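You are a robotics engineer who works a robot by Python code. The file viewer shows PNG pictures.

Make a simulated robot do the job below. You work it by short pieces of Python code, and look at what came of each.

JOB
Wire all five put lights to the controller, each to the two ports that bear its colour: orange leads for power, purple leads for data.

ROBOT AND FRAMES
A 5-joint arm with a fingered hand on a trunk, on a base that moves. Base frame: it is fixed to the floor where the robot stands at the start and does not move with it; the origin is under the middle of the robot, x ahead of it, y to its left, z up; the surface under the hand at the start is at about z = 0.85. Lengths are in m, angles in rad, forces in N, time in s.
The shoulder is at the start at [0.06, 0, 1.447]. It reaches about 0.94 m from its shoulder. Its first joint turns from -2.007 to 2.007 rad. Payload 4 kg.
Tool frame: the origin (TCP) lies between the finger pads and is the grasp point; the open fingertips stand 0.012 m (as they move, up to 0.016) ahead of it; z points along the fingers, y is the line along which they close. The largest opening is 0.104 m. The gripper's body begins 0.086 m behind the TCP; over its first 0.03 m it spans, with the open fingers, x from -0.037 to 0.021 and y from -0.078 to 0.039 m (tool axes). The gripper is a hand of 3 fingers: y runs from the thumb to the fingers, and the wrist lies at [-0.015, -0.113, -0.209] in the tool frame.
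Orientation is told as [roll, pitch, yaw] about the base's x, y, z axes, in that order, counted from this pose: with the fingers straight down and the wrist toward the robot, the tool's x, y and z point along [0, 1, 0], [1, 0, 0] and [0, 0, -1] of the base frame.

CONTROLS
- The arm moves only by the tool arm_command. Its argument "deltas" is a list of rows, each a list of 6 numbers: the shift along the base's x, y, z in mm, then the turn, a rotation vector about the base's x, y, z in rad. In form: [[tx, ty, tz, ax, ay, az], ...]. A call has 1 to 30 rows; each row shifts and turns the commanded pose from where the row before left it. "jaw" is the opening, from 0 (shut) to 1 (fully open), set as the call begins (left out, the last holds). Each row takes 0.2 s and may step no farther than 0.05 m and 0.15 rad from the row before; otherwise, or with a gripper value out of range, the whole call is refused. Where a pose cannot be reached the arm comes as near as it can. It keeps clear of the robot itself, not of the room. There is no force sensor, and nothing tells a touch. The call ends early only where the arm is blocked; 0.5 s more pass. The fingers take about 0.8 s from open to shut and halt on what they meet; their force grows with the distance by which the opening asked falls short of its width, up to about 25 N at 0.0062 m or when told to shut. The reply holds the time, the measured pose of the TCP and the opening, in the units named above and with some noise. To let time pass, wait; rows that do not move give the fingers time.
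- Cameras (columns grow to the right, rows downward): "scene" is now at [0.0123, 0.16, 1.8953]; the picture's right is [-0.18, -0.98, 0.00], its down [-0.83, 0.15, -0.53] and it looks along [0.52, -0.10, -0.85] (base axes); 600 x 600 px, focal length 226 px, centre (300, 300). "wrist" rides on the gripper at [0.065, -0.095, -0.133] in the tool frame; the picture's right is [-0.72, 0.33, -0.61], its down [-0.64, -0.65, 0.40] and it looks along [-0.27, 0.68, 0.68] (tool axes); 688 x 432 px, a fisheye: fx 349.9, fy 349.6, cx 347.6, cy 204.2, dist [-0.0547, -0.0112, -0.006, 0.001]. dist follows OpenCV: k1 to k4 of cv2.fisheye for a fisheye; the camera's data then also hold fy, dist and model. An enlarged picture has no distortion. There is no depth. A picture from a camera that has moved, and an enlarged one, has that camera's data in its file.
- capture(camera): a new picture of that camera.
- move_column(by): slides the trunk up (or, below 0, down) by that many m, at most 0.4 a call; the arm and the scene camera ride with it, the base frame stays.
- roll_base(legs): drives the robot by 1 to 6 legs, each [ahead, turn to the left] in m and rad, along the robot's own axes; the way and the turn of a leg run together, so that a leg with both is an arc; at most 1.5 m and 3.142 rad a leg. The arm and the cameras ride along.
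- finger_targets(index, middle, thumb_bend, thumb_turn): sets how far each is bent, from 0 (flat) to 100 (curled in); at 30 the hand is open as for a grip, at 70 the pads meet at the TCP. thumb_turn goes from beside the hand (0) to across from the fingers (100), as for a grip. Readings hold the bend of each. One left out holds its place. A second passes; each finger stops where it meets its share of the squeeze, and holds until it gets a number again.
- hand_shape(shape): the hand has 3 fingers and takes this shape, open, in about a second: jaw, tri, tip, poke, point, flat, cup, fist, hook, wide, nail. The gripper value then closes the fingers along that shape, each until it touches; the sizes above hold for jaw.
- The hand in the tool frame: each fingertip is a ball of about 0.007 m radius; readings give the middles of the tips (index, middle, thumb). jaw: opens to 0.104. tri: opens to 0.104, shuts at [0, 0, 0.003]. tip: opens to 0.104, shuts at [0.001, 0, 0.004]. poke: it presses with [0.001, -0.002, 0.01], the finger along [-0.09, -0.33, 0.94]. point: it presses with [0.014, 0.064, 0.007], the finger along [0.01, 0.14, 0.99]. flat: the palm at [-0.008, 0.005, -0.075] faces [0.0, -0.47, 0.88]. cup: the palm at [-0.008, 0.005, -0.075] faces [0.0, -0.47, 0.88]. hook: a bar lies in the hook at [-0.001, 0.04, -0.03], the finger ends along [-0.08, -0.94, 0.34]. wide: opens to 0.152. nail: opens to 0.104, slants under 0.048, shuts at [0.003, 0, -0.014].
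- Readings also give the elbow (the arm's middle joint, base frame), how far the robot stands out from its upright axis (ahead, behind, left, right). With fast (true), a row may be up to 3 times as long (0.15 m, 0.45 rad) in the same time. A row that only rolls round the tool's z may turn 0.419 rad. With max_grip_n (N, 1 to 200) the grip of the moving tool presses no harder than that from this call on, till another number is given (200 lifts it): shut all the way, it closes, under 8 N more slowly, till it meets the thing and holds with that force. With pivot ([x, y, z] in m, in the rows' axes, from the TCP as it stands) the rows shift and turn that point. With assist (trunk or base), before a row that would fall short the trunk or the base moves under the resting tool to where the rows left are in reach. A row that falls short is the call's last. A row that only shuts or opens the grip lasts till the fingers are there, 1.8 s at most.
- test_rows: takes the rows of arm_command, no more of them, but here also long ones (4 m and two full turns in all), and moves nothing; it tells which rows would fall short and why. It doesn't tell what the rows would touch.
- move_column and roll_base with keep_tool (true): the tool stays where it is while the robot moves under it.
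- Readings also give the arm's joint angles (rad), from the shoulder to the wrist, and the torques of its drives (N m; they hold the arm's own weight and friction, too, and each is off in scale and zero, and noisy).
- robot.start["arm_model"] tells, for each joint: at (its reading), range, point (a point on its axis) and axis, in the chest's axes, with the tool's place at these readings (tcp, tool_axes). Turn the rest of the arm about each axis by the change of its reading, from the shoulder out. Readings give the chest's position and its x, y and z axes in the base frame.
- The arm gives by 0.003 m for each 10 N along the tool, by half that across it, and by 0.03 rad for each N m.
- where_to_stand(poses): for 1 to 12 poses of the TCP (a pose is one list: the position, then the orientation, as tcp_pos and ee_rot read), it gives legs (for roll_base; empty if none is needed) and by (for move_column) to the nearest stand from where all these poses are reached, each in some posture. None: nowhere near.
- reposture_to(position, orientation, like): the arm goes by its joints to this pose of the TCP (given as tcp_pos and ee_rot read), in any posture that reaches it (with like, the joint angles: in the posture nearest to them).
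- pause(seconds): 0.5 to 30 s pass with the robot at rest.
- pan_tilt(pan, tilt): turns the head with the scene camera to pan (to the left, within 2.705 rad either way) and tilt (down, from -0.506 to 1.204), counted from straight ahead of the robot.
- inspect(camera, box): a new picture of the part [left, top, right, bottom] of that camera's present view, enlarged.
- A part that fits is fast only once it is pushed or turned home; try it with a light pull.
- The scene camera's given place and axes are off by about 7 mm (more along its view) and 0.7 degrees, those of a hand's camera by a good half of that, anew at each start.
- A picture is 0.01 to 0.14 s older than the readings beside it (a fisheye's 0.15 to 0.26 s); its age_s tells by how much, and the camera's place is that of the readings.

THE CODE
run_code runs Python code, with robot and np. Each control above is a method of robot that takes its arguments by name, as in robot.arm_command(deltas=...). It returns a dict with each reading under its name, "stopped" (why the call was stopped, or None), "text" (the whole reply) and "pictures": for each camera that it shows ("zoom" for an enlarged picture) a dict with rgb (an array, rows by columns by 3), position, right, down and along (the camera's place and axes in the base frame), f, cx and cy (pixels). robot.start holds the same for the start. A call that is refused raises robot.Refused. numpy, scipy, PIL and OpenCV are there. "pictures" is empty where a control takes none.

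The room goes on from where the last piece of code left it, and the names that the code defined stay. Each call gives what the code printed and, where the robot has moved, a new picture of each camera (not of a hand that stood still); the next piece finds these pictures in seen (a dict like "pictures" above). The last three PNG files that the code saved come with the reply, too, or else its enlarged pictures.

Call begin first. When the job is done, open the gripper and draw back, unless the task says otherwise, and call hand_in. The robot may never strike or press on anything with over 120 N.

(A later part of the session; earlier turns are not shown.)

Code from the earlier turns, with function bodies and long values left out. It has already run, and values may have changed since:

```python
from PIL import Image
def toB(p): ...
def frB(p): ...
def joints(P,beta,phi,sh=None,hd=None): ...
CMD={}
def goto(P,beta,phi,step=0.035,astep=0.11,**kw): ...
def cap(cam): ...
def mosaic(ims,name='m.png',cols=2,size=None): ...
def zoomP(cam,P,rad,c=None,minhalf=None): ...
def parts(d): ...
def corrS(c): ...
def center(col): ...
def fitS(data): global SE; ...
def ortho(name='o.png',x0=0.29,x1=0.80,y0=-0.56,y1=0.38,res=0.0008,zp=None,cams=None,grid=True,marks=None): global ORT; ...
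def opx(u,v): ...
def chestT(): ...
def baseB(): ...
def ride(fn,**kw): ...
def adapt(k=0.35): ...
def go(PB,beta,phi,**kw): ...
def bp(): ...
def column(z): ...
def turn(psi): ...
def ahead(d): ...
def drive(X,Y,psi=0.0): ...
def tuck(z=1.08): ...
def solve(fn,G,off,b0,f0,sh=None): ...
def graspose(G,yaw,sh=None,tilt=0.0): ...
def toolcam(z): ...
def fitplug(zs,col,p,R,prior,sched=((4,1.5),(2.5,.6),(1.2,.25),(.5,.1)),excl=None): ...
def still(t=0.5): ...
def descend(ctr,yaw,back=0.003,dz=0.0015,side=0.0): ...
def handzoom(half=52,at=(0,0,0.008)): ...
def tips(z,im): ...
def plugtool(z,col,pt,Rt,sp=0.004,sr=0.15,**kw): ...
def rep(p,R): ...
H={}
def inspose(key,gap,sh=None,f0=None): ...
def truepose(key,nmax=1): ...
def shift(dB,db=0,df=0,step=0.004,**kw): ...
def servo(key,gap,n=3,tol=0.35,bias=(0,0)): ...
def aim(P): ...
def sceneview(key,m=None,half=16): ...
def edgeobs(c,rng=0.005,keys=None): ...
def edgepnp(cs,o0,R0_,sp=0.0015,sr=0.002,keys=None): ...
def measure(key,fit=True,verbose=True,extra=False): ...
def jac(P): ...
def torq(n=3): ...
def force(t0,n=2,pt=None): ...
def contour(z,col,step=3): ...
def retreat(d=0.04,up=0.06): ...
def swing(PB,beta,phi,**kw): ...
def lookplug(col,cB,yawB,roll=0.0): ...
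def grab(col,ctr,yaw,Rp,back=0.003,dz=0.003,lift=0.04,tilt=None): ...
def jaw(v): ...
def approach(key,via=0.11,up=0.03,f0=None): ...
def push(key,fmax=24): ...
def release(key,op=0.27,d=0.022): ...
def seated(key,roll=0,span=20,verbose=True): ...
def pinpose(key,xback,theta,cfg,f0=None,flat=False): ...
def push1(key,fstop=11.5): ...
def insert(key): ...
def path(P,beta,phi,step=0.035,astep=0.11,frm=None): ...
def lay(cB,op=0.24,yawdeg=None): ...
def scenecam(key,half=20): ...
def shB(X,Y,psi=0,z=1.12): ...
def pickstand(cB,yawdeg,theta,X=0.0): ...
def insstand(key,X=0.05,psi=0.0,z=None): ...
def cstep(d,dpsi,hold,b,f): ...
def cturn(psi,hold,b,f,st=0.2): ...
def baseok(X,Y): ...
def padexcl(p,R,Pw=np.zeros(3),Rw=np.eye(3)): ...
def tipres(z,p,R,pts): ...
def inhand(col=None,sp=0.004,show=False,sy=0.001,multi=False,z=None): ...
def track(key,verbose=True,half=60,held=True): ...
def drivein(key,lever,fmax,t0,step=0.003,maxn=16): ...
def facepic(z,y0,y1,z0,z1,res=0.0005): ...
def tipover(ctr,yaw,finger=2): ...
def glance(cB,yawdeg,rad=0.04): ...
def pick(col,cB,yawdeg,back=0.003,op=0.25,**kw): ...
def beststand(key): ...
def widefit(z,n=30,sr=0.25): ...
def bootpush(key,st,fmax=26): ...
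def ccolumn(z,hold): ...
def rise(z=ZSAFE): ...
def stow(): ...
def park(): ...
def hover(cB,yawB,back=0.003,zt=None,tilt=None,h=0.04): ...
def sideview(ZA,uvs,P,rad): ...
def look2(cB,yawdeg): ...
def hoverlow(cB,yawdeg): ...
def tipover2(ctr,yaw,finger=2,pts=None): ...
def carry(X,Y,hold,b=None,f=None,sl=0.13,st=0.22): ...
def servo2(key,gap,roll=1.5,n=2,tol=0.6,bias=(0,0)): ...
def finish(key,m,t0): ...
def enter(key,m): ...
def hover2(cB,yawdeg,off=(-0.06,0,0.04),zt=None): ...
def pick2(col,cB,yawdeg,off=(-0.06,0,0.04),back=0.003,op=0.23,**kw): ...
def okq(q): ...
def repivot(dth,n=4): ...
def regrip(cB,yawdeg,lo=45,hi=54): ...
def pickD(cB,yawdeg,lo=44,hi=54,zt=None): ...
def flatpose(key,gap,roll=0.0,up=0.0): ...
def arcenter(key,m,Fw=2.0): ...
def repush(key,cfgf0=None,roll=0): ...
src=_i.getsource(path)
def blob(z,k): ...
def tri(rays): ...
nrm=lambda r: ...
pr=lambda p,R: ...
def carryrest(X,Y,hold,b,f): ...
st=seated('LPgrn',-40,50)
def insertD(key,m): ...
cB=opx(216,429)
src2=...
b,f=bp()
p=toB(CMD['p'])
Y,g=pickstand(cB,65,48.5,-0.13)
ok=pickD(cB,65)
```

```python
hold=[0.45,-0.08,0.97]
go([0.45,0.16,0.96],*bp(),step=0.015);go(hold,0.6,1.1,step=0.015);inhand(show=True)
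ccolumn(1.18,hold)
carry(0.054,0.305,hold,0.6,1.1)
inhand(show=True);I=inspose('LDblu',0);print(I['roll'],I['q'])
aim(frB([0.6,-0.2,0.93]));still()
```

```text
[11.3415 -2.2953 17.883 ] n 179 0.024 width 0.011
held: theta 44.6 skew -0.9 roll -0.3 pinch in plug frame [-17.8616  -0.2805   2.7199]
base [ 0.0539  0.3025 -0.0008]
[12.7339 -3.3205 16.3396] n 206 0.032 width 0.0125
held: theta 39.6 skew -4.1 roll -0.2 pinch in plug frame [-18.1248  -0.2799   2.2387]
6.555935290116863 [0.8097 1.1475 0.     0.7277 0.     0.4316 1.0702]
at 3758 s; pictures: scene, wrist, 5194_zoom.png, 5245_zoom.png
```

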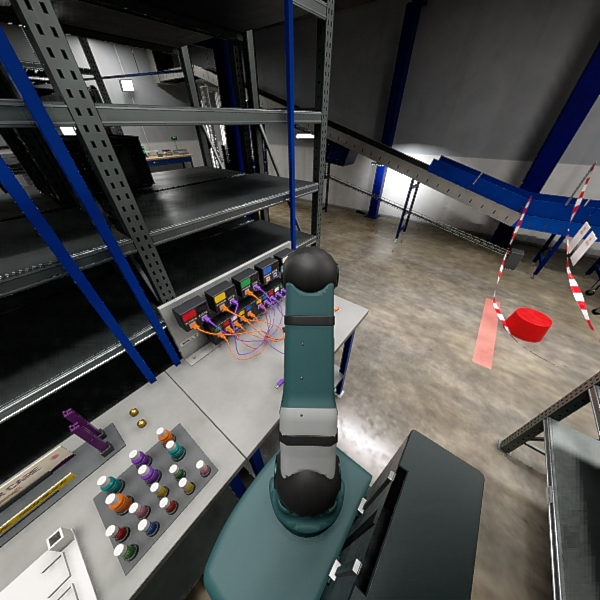

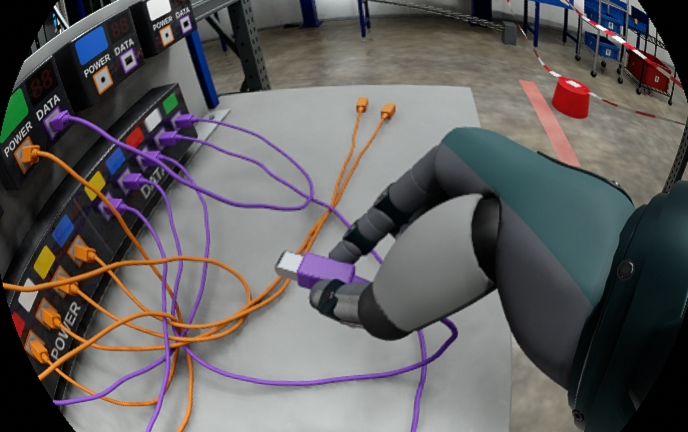

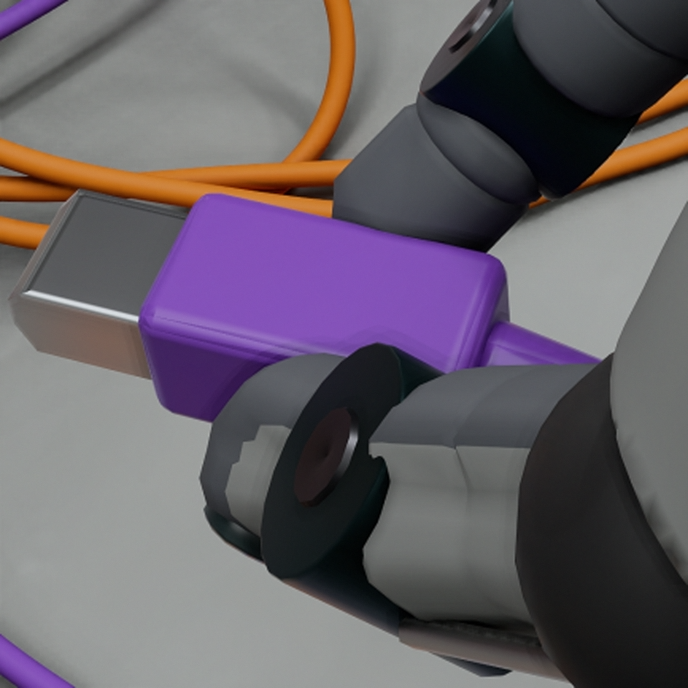

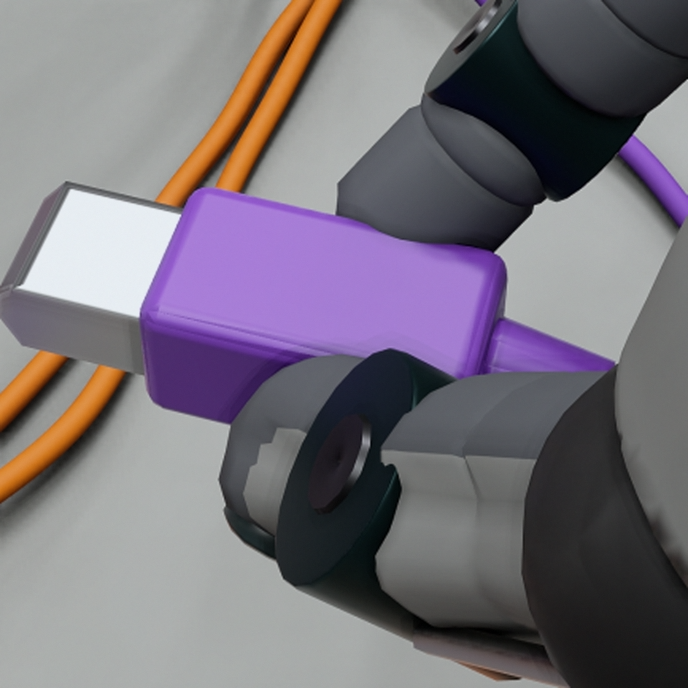

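```python
key='LDblu';ims=[]
for p in ([0.49,-0.16,1.03],[0.54,-0.22,1.06],[0.60,-0.26,1.06]):
    go(p,0.58,1.08,step=0.015);inhand(show=True);ims.append(cap('wrist')['rgb'])
P,R,b,f,e=flatpose(key,0.045,1.0,0.005);print(toB(P),b,f,joints(P,b,f));go(toB(P),b,f,step=0.012);inhand(show=True);ims.append(cap('wrist')['rgb'])
P,R,b,f,e=flatpose(key,0.012,1.0);go(toB(P),b,f,step=0.008)
m=servo2(key,0.005,roll=0.5);rep(H['pt'],H['Rt'])
Image.fromarray(np.vstack([np.hstack(ims[:2]),np.hstack(ims[-2:])])).save('m.png');Image.fromarray(H['im']).save('v.png')
```

```text
[13.7024 -2.6913 15.9986] n 186 0.039 width 0.0124
held: theta 37.8 skew -1.9 roll 1.3 pinch in plug frame [-17.9091  -0.4083   2.0304]
[13.5827 -2.9223 15.7908] n 193 0.03 width 0.0124
held: theta 37.7 skew -2.4 roll 0.5 pinch in plug frame [-18.058   -0.1569   2.3635]
[13.7246 -2.9655 15.617 ] n 208 0.027 width 0.0124
held: theta 37.1 skew -2.4 roll 0.5 pinch in plug frame [-18.0446  -0.2023   2.3119]
[ 0.6675 -0.2833  1.0556] 0.6246162597348013 1.021978159832759 [0.8602 0.9353 0.     1.1853 0.     0.0748 1.022 ]
[14.0985 -2.9095 15.2473] n 205 0.03 width 0.0124
held: theta 35.7 skew -1.9 roll 0.5 pinch in plug frame [-18.0646  -0.2895   2.2477]
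tip [-13.77  -1.81  -0.3 ] front [-25.56  -1.74  -2.56] rpy [  1.3 -10.9  -0.4] edges 52 0.46 fit 198 off [-1.9 -1.9 -0.4]
tip [-5.31  1.29 -0.82] front [-17.06   0.79  -3.22] rpy [ -0.8 -11.5   2.4] edges 53 0.35 fit 220 off [-1.9 -1.7 -0.4]
tip [-5.15 -0.35  0.64] front [-16.79  -0.58  -2.25] rpy [ -0.1 -13.9   1.1] edges 48 0.27 fit 219 off [-2.  -1.7 -1.2]
held: theta 33.9 skew -3.0 roll 0.3 pinch in plug frame [-17.9506  -0.5968   2.2177]
at 3771 s; pictures: scene, wrist, m.png, v.png
```

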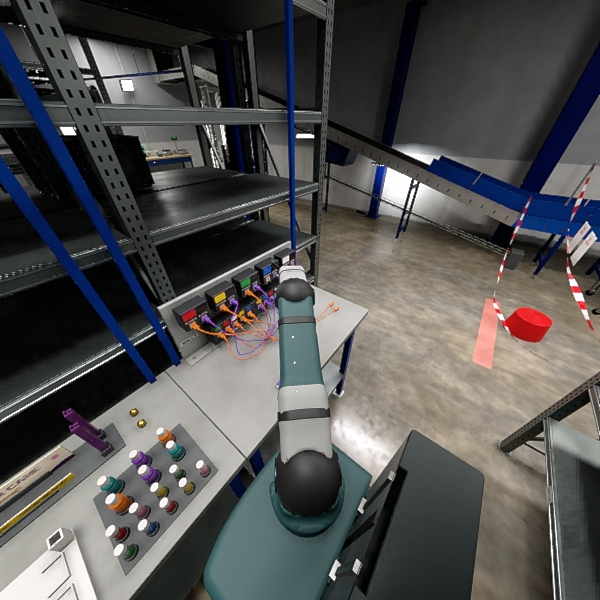

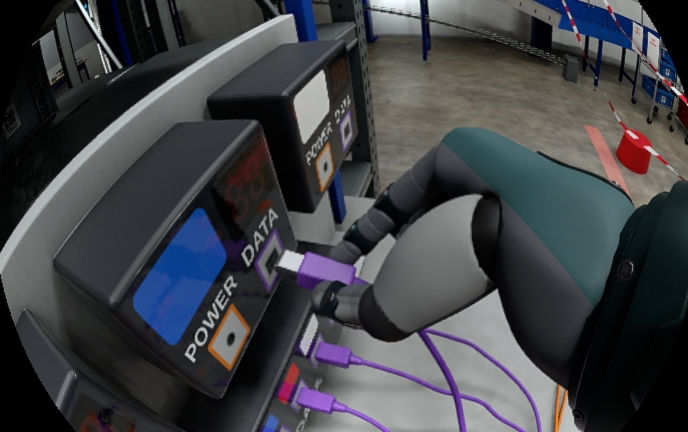

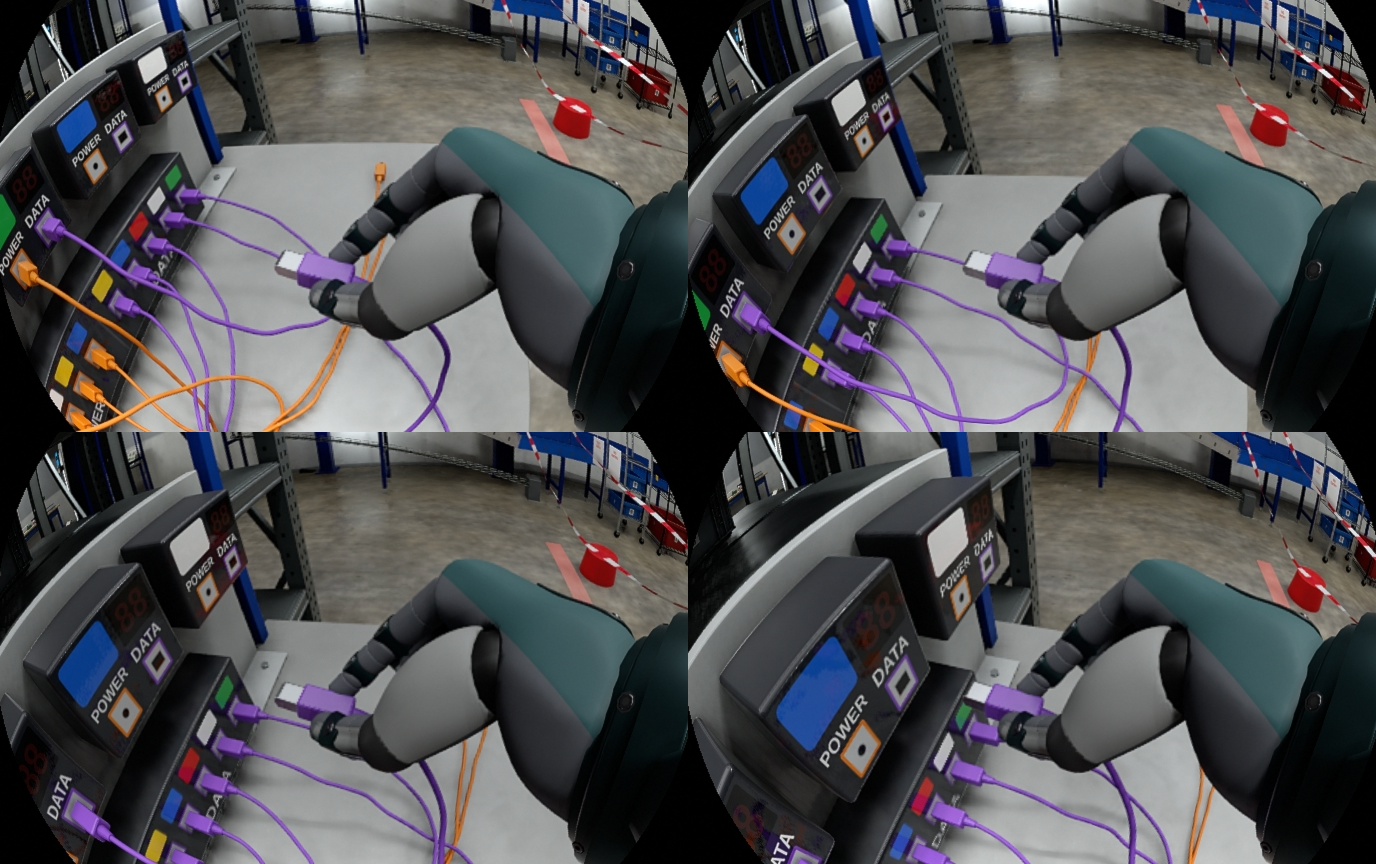

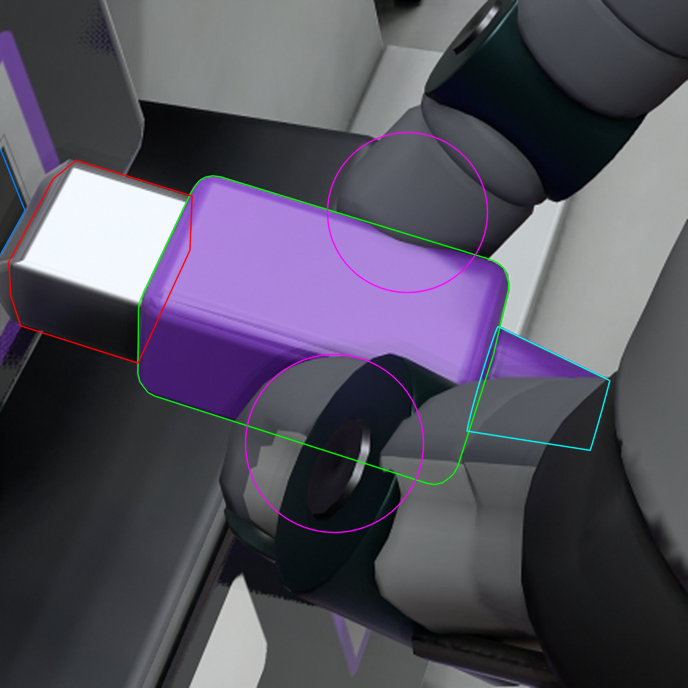

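```python
m=measure(key);print(insertD(key,m))
```

```text
tip [-4.93 -1.76  2.1 ] front [-16.46  -1.39  -1.18] rpy [  0.1 -15.9  -1.7] edges 50 0.29 fit 216 off [-2.  -1.8 -1.2]
[-0.7  0.7  0.6] [1.7 0.3 0.1] 
tip [0.24 0.17 0.09] front [-11.15   0.32  -3.67] rpy [ -1.6 -18.3  -0.7] edges 48 0.52 fit 201 off [-1.4 -1.7 -0.6]
[0.3 0.5 0.2] tip [ 1.34 -0.32 -0.01] front [-10.31  -0.15  -2.91] rpy [ -1.6 -14.   -0.8] edges 45 0.53 fit 200 off [-1.6 -1.9 -0.5]
[1.5 0.9 1. ] tip [ 1.47 -0.33 -0.18] front [-10.35  -0.4   -2.21] rpy [-1.7 -9.7  0.3] edges 46 0.65 fit 195 off [-2.2 -2.1 -0.3]
[1.3 1.1 1.8] tip [ 1.72 -0.11 -0.05] front [-10.21  -0.1   -1.33] rpy [-1.3 -6.1 -0. ] edges 47 0.66 fit 186 off [-2.7 -2.  -0.2]
[1.8 0.8 2.3] tip [ 2.19 -0.04  0.13] front [-9.79 -0.18 -0.49] rpy [-0.6 -3.   0.7] edges 49 0.66 fit 186 off [-3.  -2.  -0.7]
[3.2 0.3 1.2] tip [ 3.02 -0.11 -0.04] front [-8.97 -0.29  0.46] rpy [0.3 2.4 0.9] edges 46 0.92 fit 183 off [-2.4 -2.2  0.3]
2.5 [0. 0.] F [2.4 1.  0.6]   x -7.1 rpy [0.6 2.6 0.5] n 153
2.5 [ 0.  -0.7] F [4.9 1.5 0.1]   x -6.29 rpy [0.6 1.2 0.6] n 157
2.5 [ 0.  -0.3] F [6.6 2.  0.2]   x -5.38 rpy [0.7 1.1 1. ] n 149
2.5 [ 0.  -0.3] F [10.2  1.6 -0.9]   x -4.29 rpy [0.1 0.6 1.6] n 147
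2.5 [ 0.4 -0. ] F [ 8.4  2.  -0.1]   x -0.91 rpy [ 0.8  1.2 -0.1] n 142
2.5 [-0.  -0.3] F [11.7  0.6  0.5]   x -0.06 rpy [0.6 1.4 0.7] n 146
pull [-3.4  1.7 -2.1]   x -0.18 rpy [ 0.7 -1.  -0.6] n 181
LDblu SEAT front [-0.2   0.14 -0.24] rpy [ 1.6 -0.8 -1. ] n 221 0.029 edges 42
True
at 3811 s; pictures: scene, wrist, m.png
```

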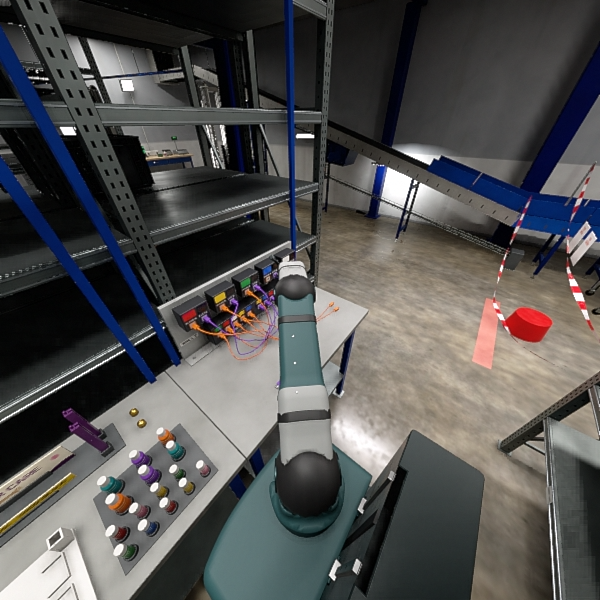

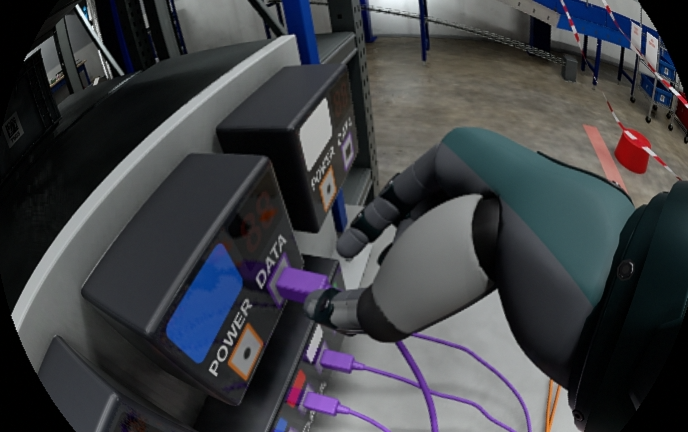

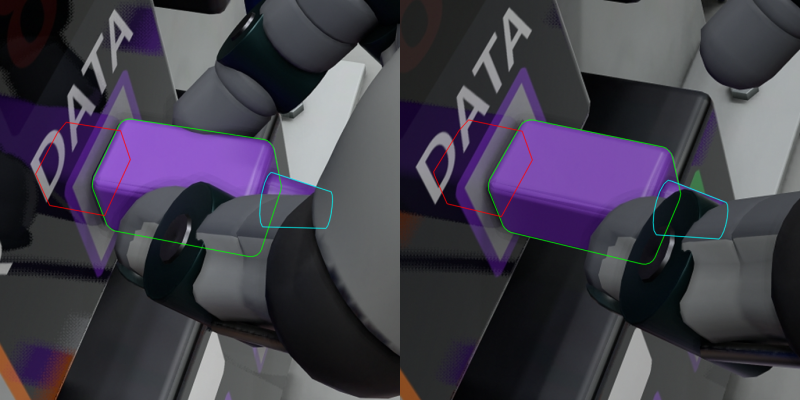

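```python
retreat(0.04,0.03);stow()
drive(-0.05,-0.04,0.0);stow();column(1.07);park();ortho()
a=zoomP('scene',frB([0.62,-0.18,0.93]),0.3,corrS(cap('scene')))['rgb'];Image.fromarray(a).save('c.png')
```

```text
base [-0.0502 -0.0413  0.0008] [-0.0283, -0.0557, 0.369] [-0.032, -0.0566, 1.1803]
at 3843 s; pictures: scene, wrist, o.png, c.png
```

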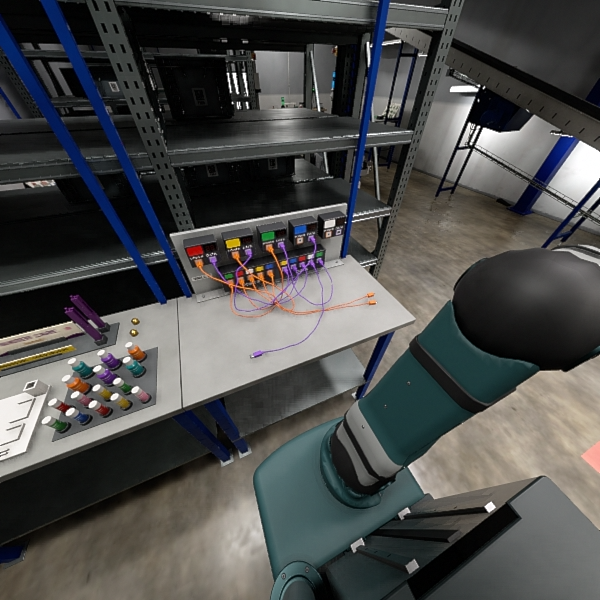

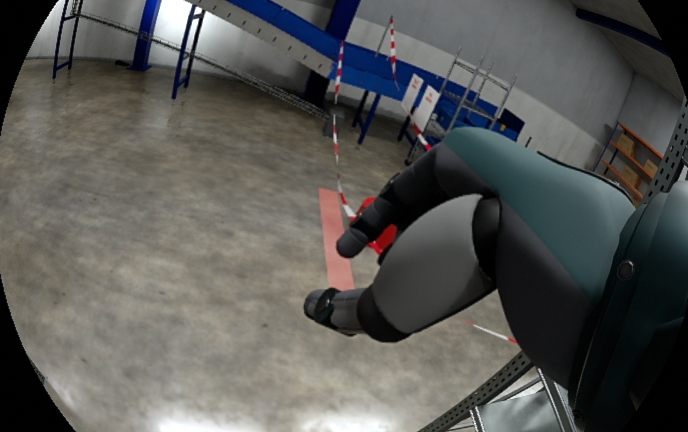

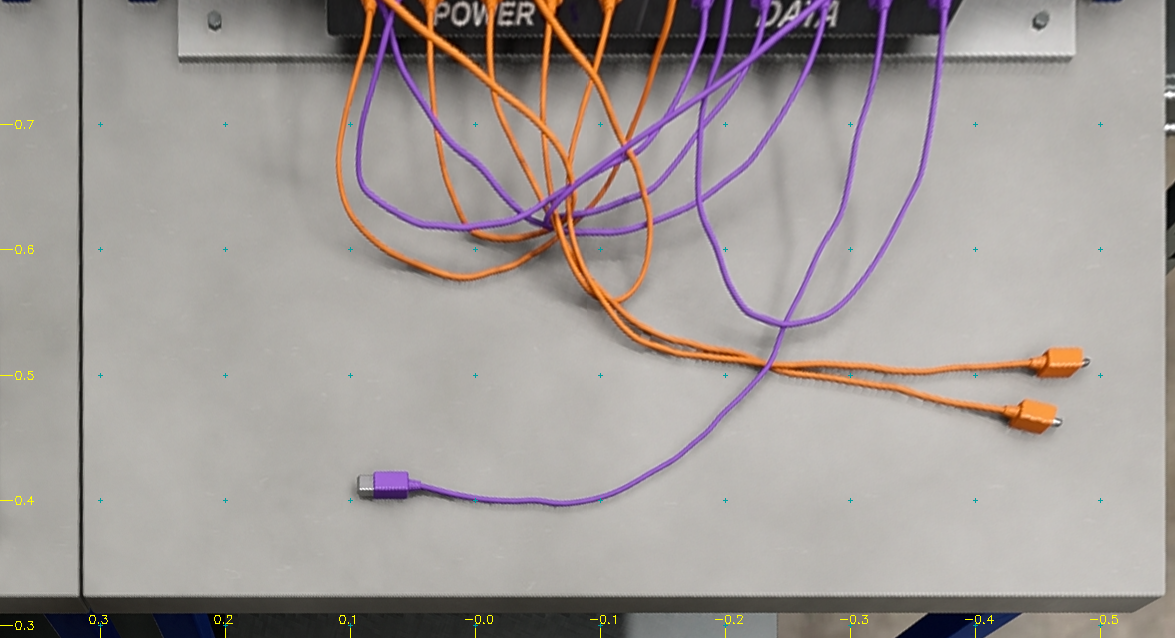

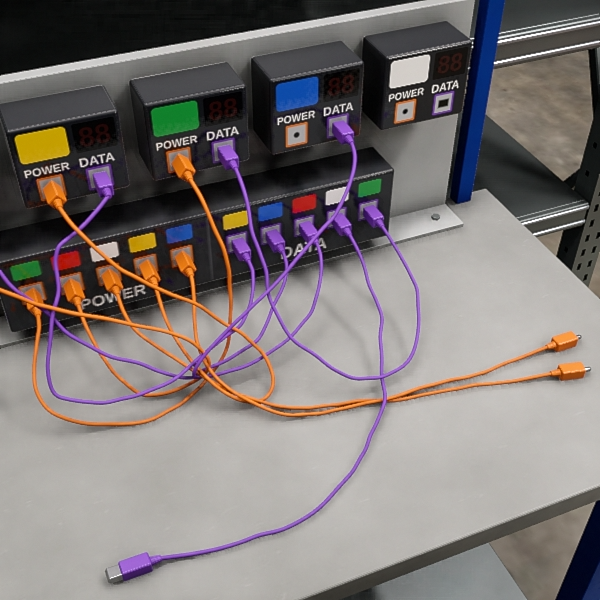

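```python
pick('P',[0.467,-0.447],-97,back=0.003,op=0.22,lift=0.015);ims=[H['look'],H['im']]
b,f=bp();go([0.42,-0.425,0.88],b,f,step=0.01);lay([0.388,-0.405],op=0.22)
jaw(0.22);hoverlow([0.51,-0.467],-89)
ctr,yaw,im,Rp,i=lookplug('P',[0.51,-0.467],np.radians(-89));H['nref']=0;assert i['n']>140
grab('P',ctr,yaw,Rp,0.003,lift=0.015);ims+=[im,H['im']]
b,f=bp();go([0.46,-0.455,0.88],b,f,step=0.01);lay([0.432,-0.445],op=0.22)
mosaic(ims,cols=4,size=350);park();ortho()
```

```text
grasp theta 27.4 cfg -1 q [ 0.7007  0.6377  0.      1.8552  0.     -0.0921 -0.7505] cam z 0.956
plug [ 0.4656 -0.4442  0.8588] yaw -103.3 tilt [-0.4  1.3] 212 0.041
down to -0.0005 F [-0.8  0.4  1. ]
expected [-14.9072  -0.2705  11.8708]
[-15.1073  -0.2786  12.4439] n 150 0.027 width 0.0136
held: theta 21.3 skew -0.7 roll -1.6 pinch in plug frame [-18.02     0.4982   3.3803]
lay rpy [   0.     0.  -106.9] 0.8653976267009557 -0.592596786416388
laid at -0.001
grasp theta 35.9 cfg -1 q [ 0.6731  0.7213  0.      1.7486  0.     -0.1564 -0.9189] cam z 0.937
plug [ 0.5086 -0.465   0.8577] yaw -89.7 tilt [-0.1  1.5] 198 0.05
down to -0.0005 F [ 0.1  0.1 -0.5]
expected [-12.519   -0.2741  15.073 ]
[-13.217    0.1451  15.2258] n 165 0.034 width 0.0106
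held: theta 34.2 skew -0.5 roll -2.6 pinch in plug frame [-17.2245   0.8205   2.32  ]
lay rpy [ -0.  -0. -94.] 0.757497434527696 -0.8826977546443562
laid at -0.001
at 3912 s; pictures: scene, wrist, m.png, o.png
```

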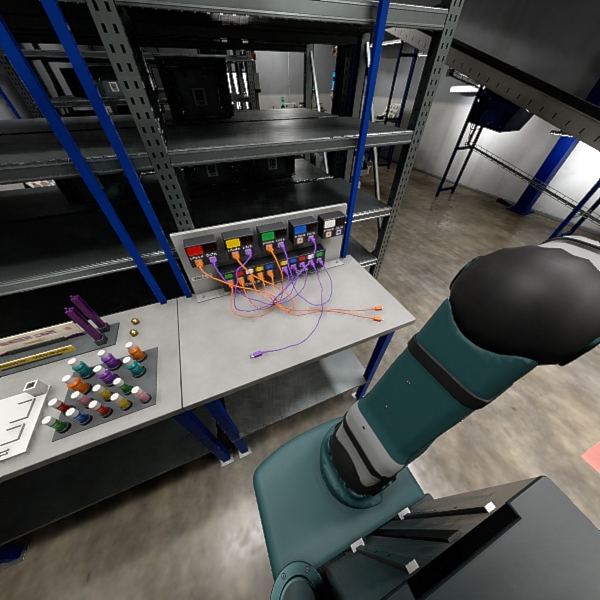

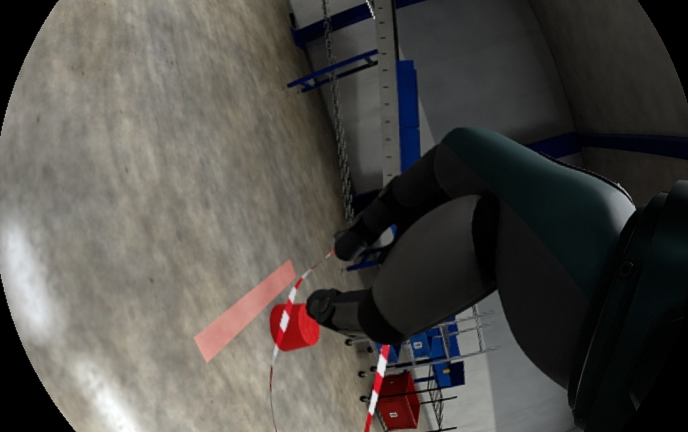

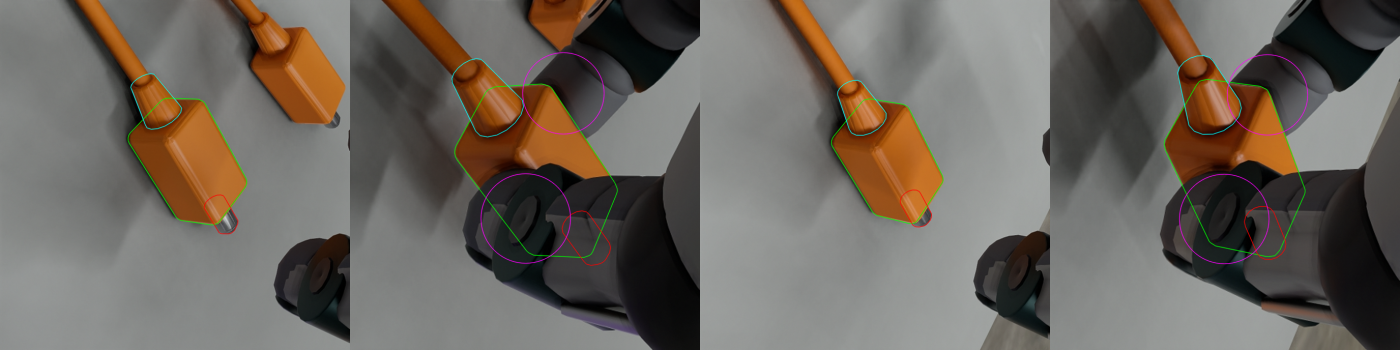

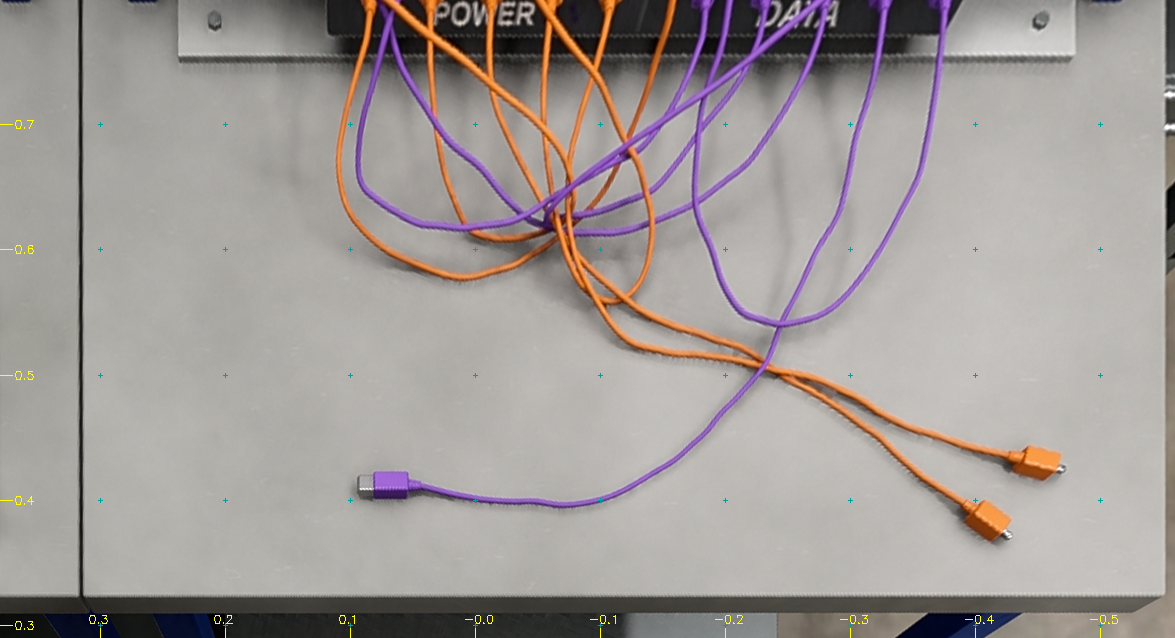

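```python
cB=opx(391,485);print(cB)
Y,g=pickstand(cB,91.5,50,-0.035)
stow();drive(-0.035,Y,0.0)
ok=pickD(cB,91.5,45,55);print(ok)
if ok:print(insstand('LDwht',0.054,z=1.18))
```

```text
[0.412  0.0672]
stand -0.035 -0.43 theta 50.0 cfg 1 q [-0.8422  0.7202  0.      2.012   0.     -0.5877  1.1457] camz 1.004
base [-0.0349 -0.4282  0.0101] [0.1245, -0.4145, 0.377] [0.1217, -0.412, 1.0687]
grasp theta 49.9 cfg 1 q [-0.8312  0.7167  0.      2.0142  0.     -0.5847  1.1438] cam z 1.004
plug [0.4113 0.0682 0.8566] yaw 90.1 tilt [0.9 0.1] 252 0.047
plug [0.4101 0.0664 0.8583] yaw 89.3 tilt [-0.9 57.2] 217 0.028
theta would be 54.5 [-0.836   0.7529  0.      2.0233  0.     -0.6894  1.2073]
down to -0.0005 F [ 0.3 -0.1  0.1]
expected [ 8.1871 -0.2859 18.3701]
[11.3036 -2.7826 18.7214] n 186 0.051 width 0.01
held: theta 51.9 skew -3.3 roll -1.7 pinch in plug frame [-16.3278   0.2194   3.4604]
True
insert stand 0.054 0.163 q [0.8003 1.07   0.     0.997  0.     0.0456 1.1624] cam [ 0.671  -0.3238  1.1924]
(0.16310132158172413, array([0.8003, 1.07  , 0.    , 0.997 , 0.    , 0.0456, 1.1624]))
at 3950 s; pictures: scene, wrist, m.png
```

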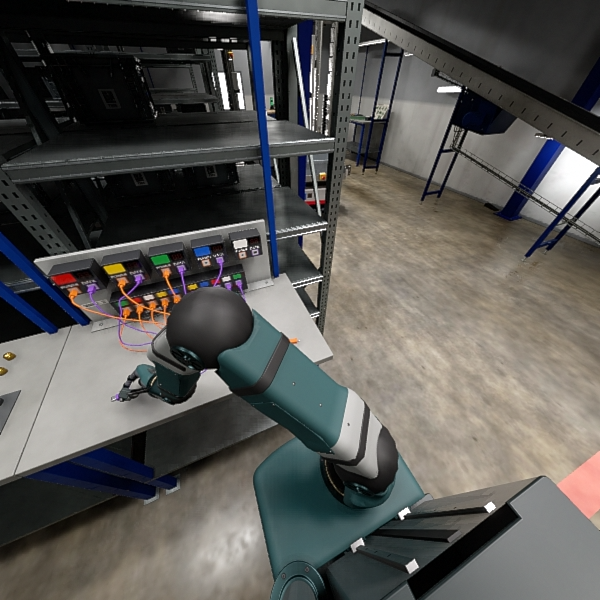

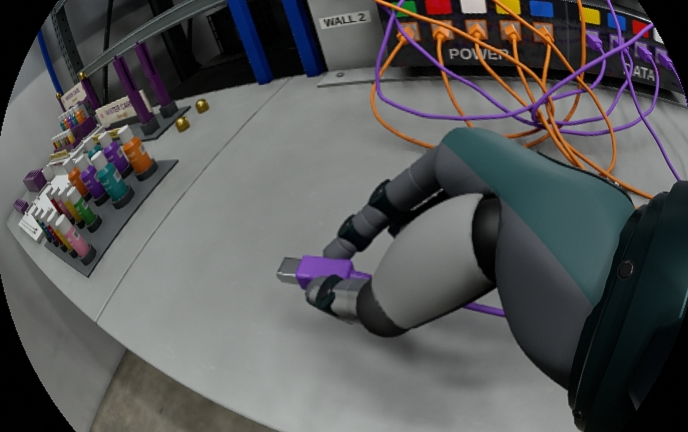

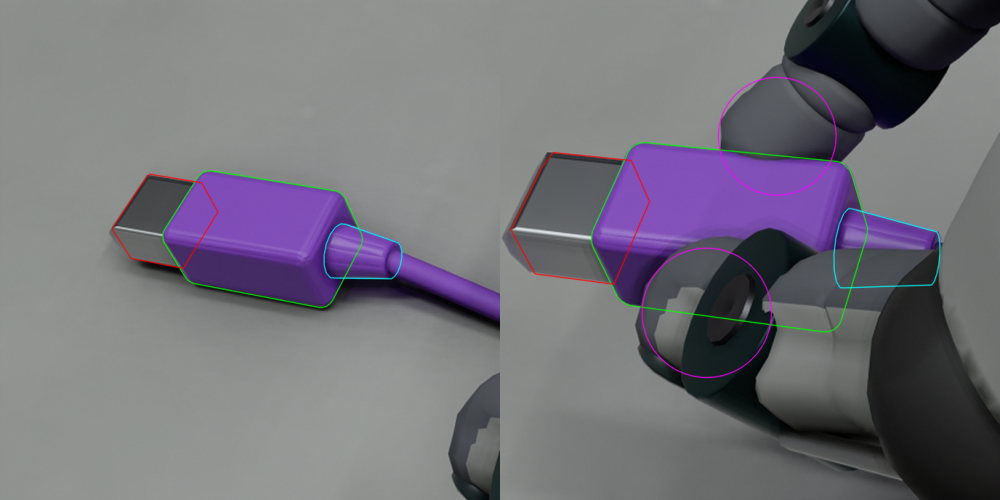

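```python
hold=[0.45,-0.04,0.96]
go([0.43,0.03,0.95],*bp(),step=0.015);go(hold,0.6,1.1,step=0.015)
cstep(-0.08,0,hold,0.6,1.1);ccolumn(1.18,hold)
carry(-0.02,0.165,hold,0.6,1.1)
hold=[0.46,-0.25,0.99];go(hold,0.6,1.1,step=0.015);cstep(0.054-baseB()[0],0,hold,0.6,1.1);go(hold,0.6,1.1);print(baseB())
inhand(show=True);I=inspose('LDwht',0);print(I['roll'],I['q'])
aim(frB([0.6,-0.25,0.93]));still()
```

```text
base [-0.0191  0.1674 -0.0004]
[ 0.0543  0.1663 -0.0011]
[11.1593 -2.1888 19.9094] n 176 0.04 width 0.0082
held: theta 50.8 skew -3.5 roll 1.0 pinch in plug frame [-19.3085   0.3336   2.9343]
1.4578465036403965 [0.809  1.0485 0.     1.0371 0.     0.015  1.1264]
at 4065 s; pictures: scene, wrist, 5641_zoom.png
```

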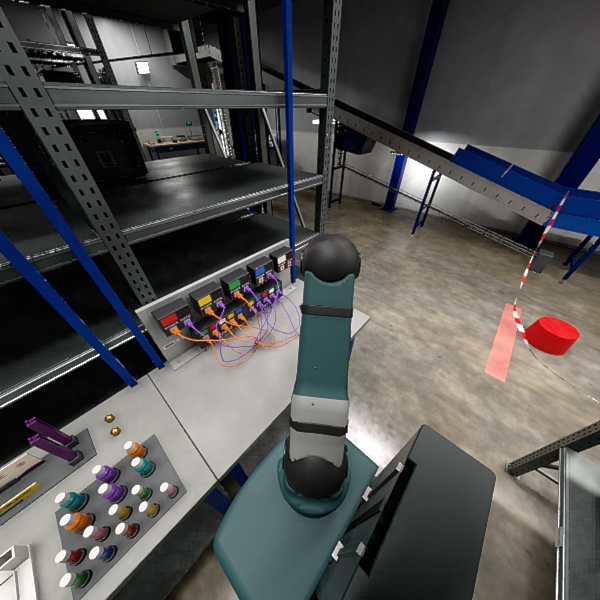

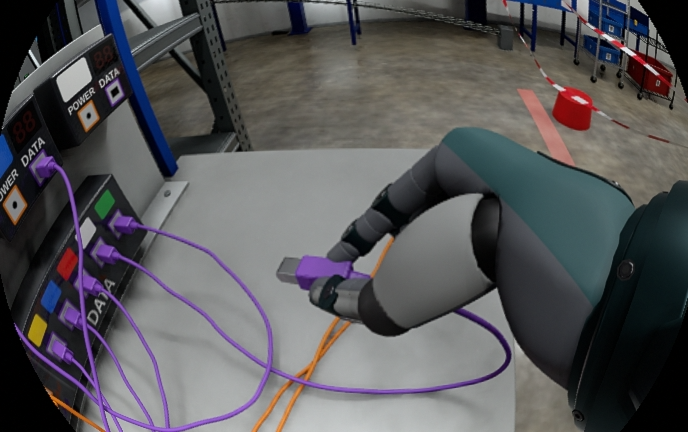

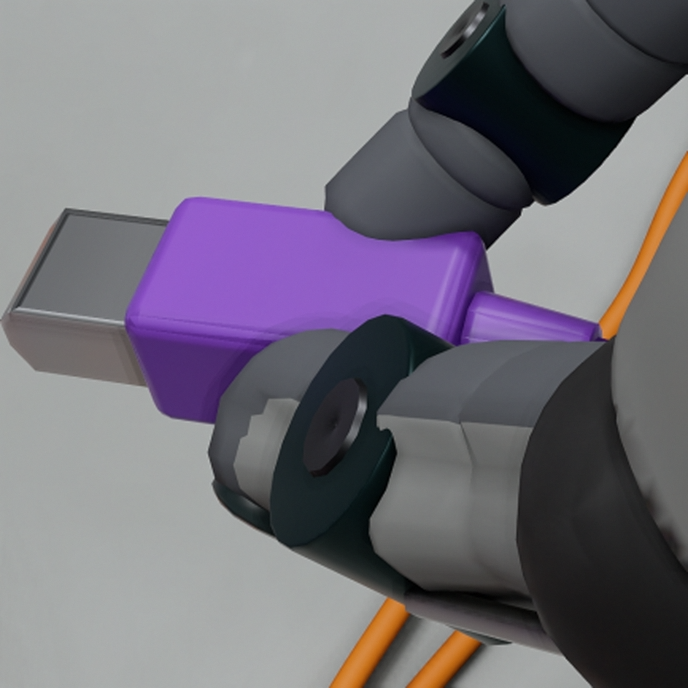

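```python
key='LDwht'
go([0.52,-0.32,1.07],*bp(),step=0.02)
approach(key,via=0.09,up=0.01)
m=servo2(key,0.004,roll=1.0)
if np.abs(m['tip'][1:]).max()<1.2 and abs(m['ang'][0])<4 and abs(m['ang'][1])<18:print(insertD(key,m))
else:Image.fromarray(H['im']).save('v.png')
```

```text
roll 1.5 e 0.0294 q [0.809  1.0485 0.     1.0371 0.     0.015  1.1264] cam [ 0.6634 -0.3196  1.1916]
tip [-13.66  -2.17   1.  ] front [-25.66  -2.14   0.98] rpy [ 0.5 -0.1 -0.1] edges 42 0.14 fit 186 off [-1.4 -2.3  0.6]
tip [-4.12  0.58 -0.99] front [-16.11   0.49  -1.14] rpy [ 0.7 -0.8  0.4] edges 45 0.35 fit 187 off [-1.4 -2.  -0.5]
tip [-3.98  0.13  0.53] front [-15.98   0.05   0.38] rpy [ 0.7 -0.7  0.4] edges 46 0.45 fit 187 off [-1.4 -1.9  0. ]
[ 0.1 -0.4 -0.3] [ 0.4  0.1 -0.1] [1.3 0.7 0.1] [ 3.3 -0.  -0.5] 
tip [ 2.32  0.13 -0.25] front [-9.68  0.09 -0.43] rpy [ 1.  -0.8  0.2] edges 50 0.64 fit 184 off [-3.1 -1.2  0.1]
2.5 [0. 0.] F [2.9 0.4 0.1]   x -6.99 rpy [1.8 0.1 0.3] n 160
2.5 [ 0. -0.] F [ 5.2  0.6 -0. ]   x -5.96 rpy [ 1.6 -0.1  0.4] n 158
2.5 [0. 0.] F [ 7.4  0.9 -0.2]   x -5.26 rpy [1.5 0.1 1. ] n 155
2.5 [ 0.3 -0. ] F [9.9 1.6 0.1]   x -4.39 rpy [0.9 1.  1.8] n 158
2.5 [ 0.5 -0.3] F [7.5 1.3 0.1]   x -0.47 rpy [1.4 0.1 1.2] n 154
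2.5 [ 0.3 -0. ] F [10.2  1.9  0.3]   x 0.09 rpy [1.6 0.7 0.2] n 152
2.5 [ 0. -0.] F [13.3  1.5 -0.3]   x 0.09 rpy [1.6 0.8 0.3] n 147
pull [-4.5  3.4 -0.5]   x -0.17 rpy [ 2.4 -0.2 -1.6] n 151
LDwht SEAT front [-0.3   0.35 -0.08] rpy [ 2.6 -0.2 -1.1] n 237 0.041 edges 41
True
at 4108 s; pictures: scene, wrist, m.png
```

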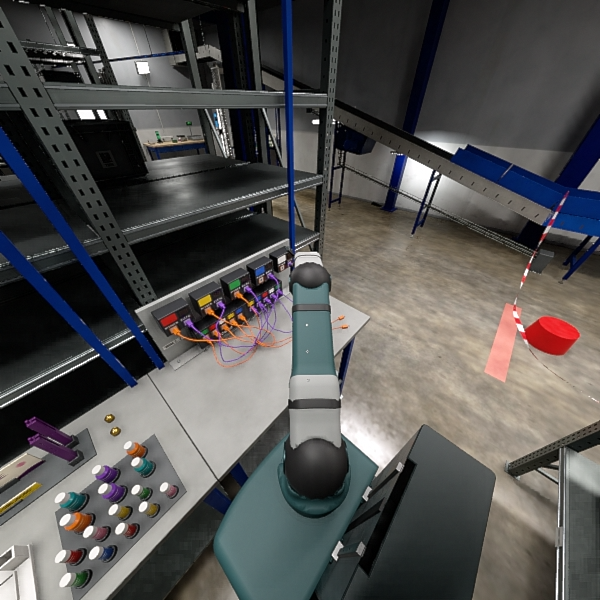

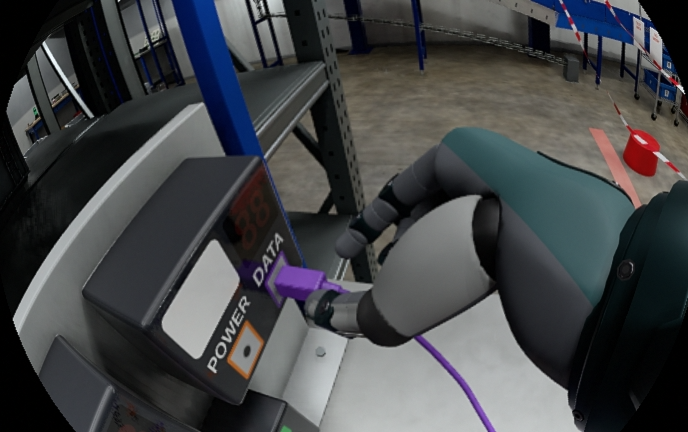

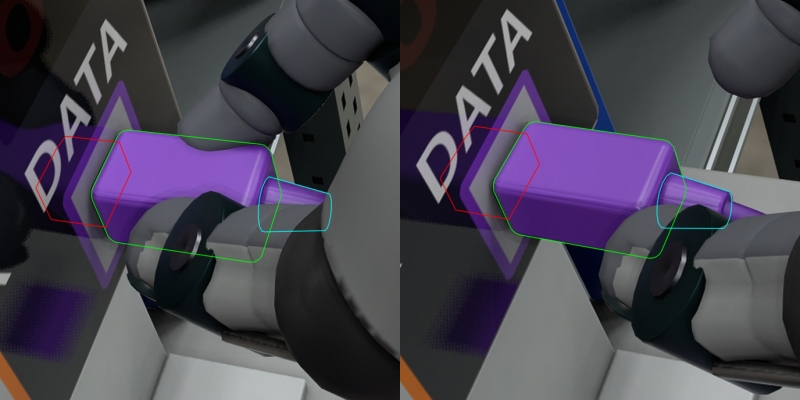

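```python
retreat(0.04,0.03);stow();column(1.07);park();ortho()
a=zoomP('scene',frB([0.6,-0.25,0.93]),0.3,corrS(cap('scene')))['rgb'];Image.fromarray(a).save('c.png')
print(pickstand([0.429,-0.449],-102,40,0.054)[0],pickstand([0.384,-0.409],-125,38,0.054)[0])
```

```text
stand 0.054 0.03 theta 40.3 cfg -1 q [ 0.9449  0.5693  0.      2.1016  0.     -0.4073 -0.9955] camz 0.927
stand 0.054 0.76 theta 38.1 cfg -1 q None camz 0.932
0.030000000000000915 0.7600000000000016
at 4125 s; pictures: scene, wrist, o.png, c.png
```

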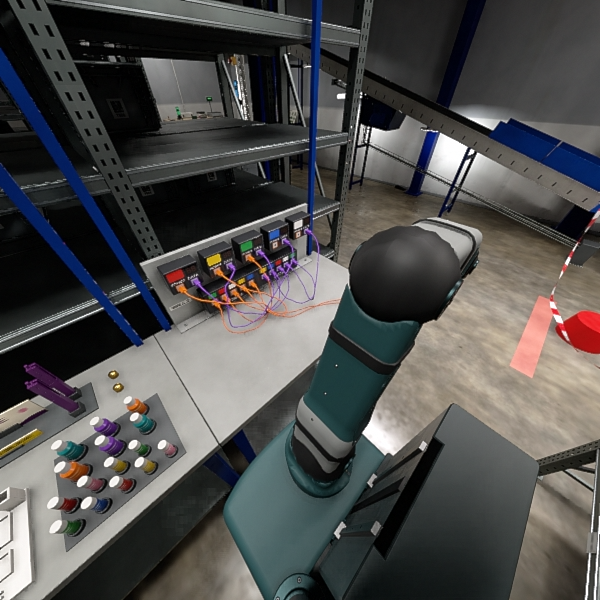

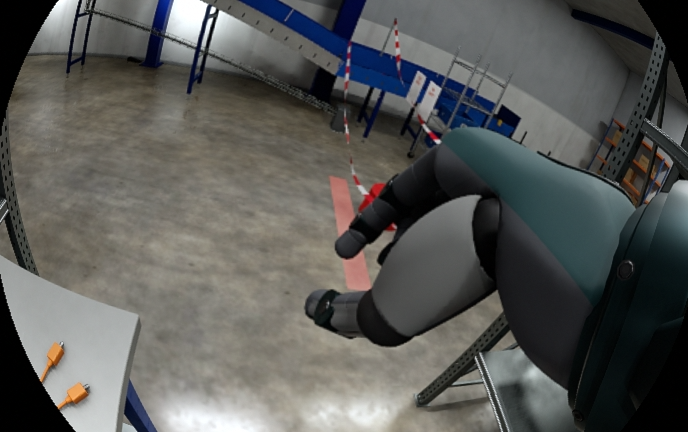

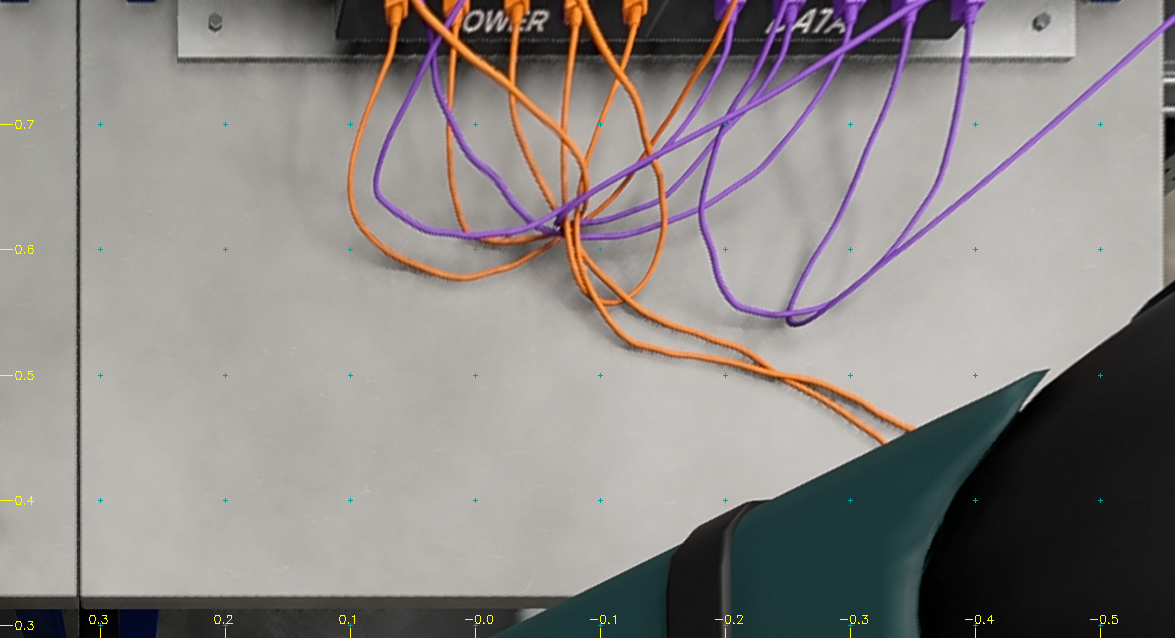

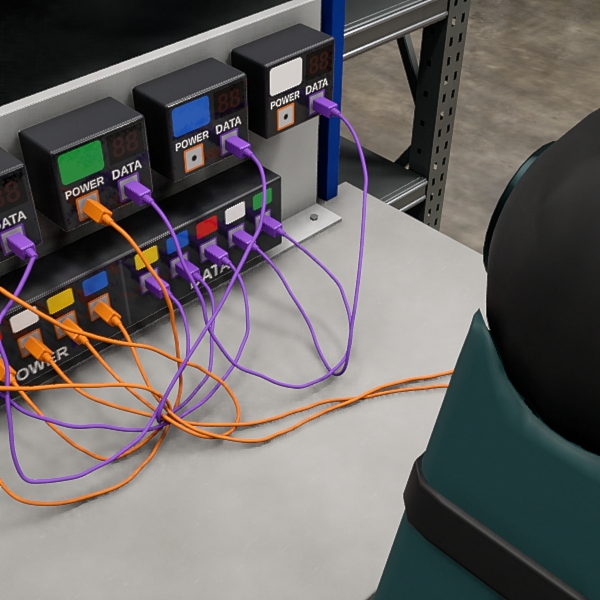

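```python
ahead(-0.05);print(baseB())
pick('P',[0.429,-0.446],-102,back=0.003,op=0.22)
mosaic([H['look'],H['im']],cols=2,size=500)
for Y in (-0.30,-0.36,-0.42,-0.5):
    I=inspose('LPblu',0,shB(-0.02,Y,0,1.07));print(Y,round(I['roll'],1),I['q'],I['cam'])
```

```text
[ 0.0051  0.1672 -0.0012]
grasp theta 45.9 cfg -1 q [ 0.9935  0.8374  0.      1.6028  0.     -0.2439 -1.0849] cam z 0.913
plug [ 0.4291 -0.448   0.8585] yaw -106.4 tilt [0.1 1.5] 200 0.052
down to -0.0005 F [ 0.3 -0.1 -0.5]
expected [-11.8302  -0.2761  15.7571]
[-11.0466  -0.9262  15.9638] n 167 0.039 width 0.0101
held: theta 38.2 skew -1.8 roll -1.6 pinch in plug frame [-17.0071   1.4107   2.3439]
-0.3 -37.9 [-0.1622  0.6245  0.      1.2223  0.      0.7927 -1.8561] [ 0.5937 -0.2633  1.1684]
-0.36 -35.2 [-0.2457  0.6591  0.      1.1623  0.      0.8086 -1.7605] [ 0.5937 -0.2689  1.1667]
-0.42 -32.4 [-0.3258  0.7106  0.      1.074   0.      0.8319 -1.6684] [ 0.5937 -0.2744  1.1648]
-0.5 -28.8 [-0.426   0.8126  0.      0.8978  0.      0.8828 -1.5519] [ 0.5937 -0.2816  1.1618]
at 4145 s; pictures: scene, wrist, m.png
```

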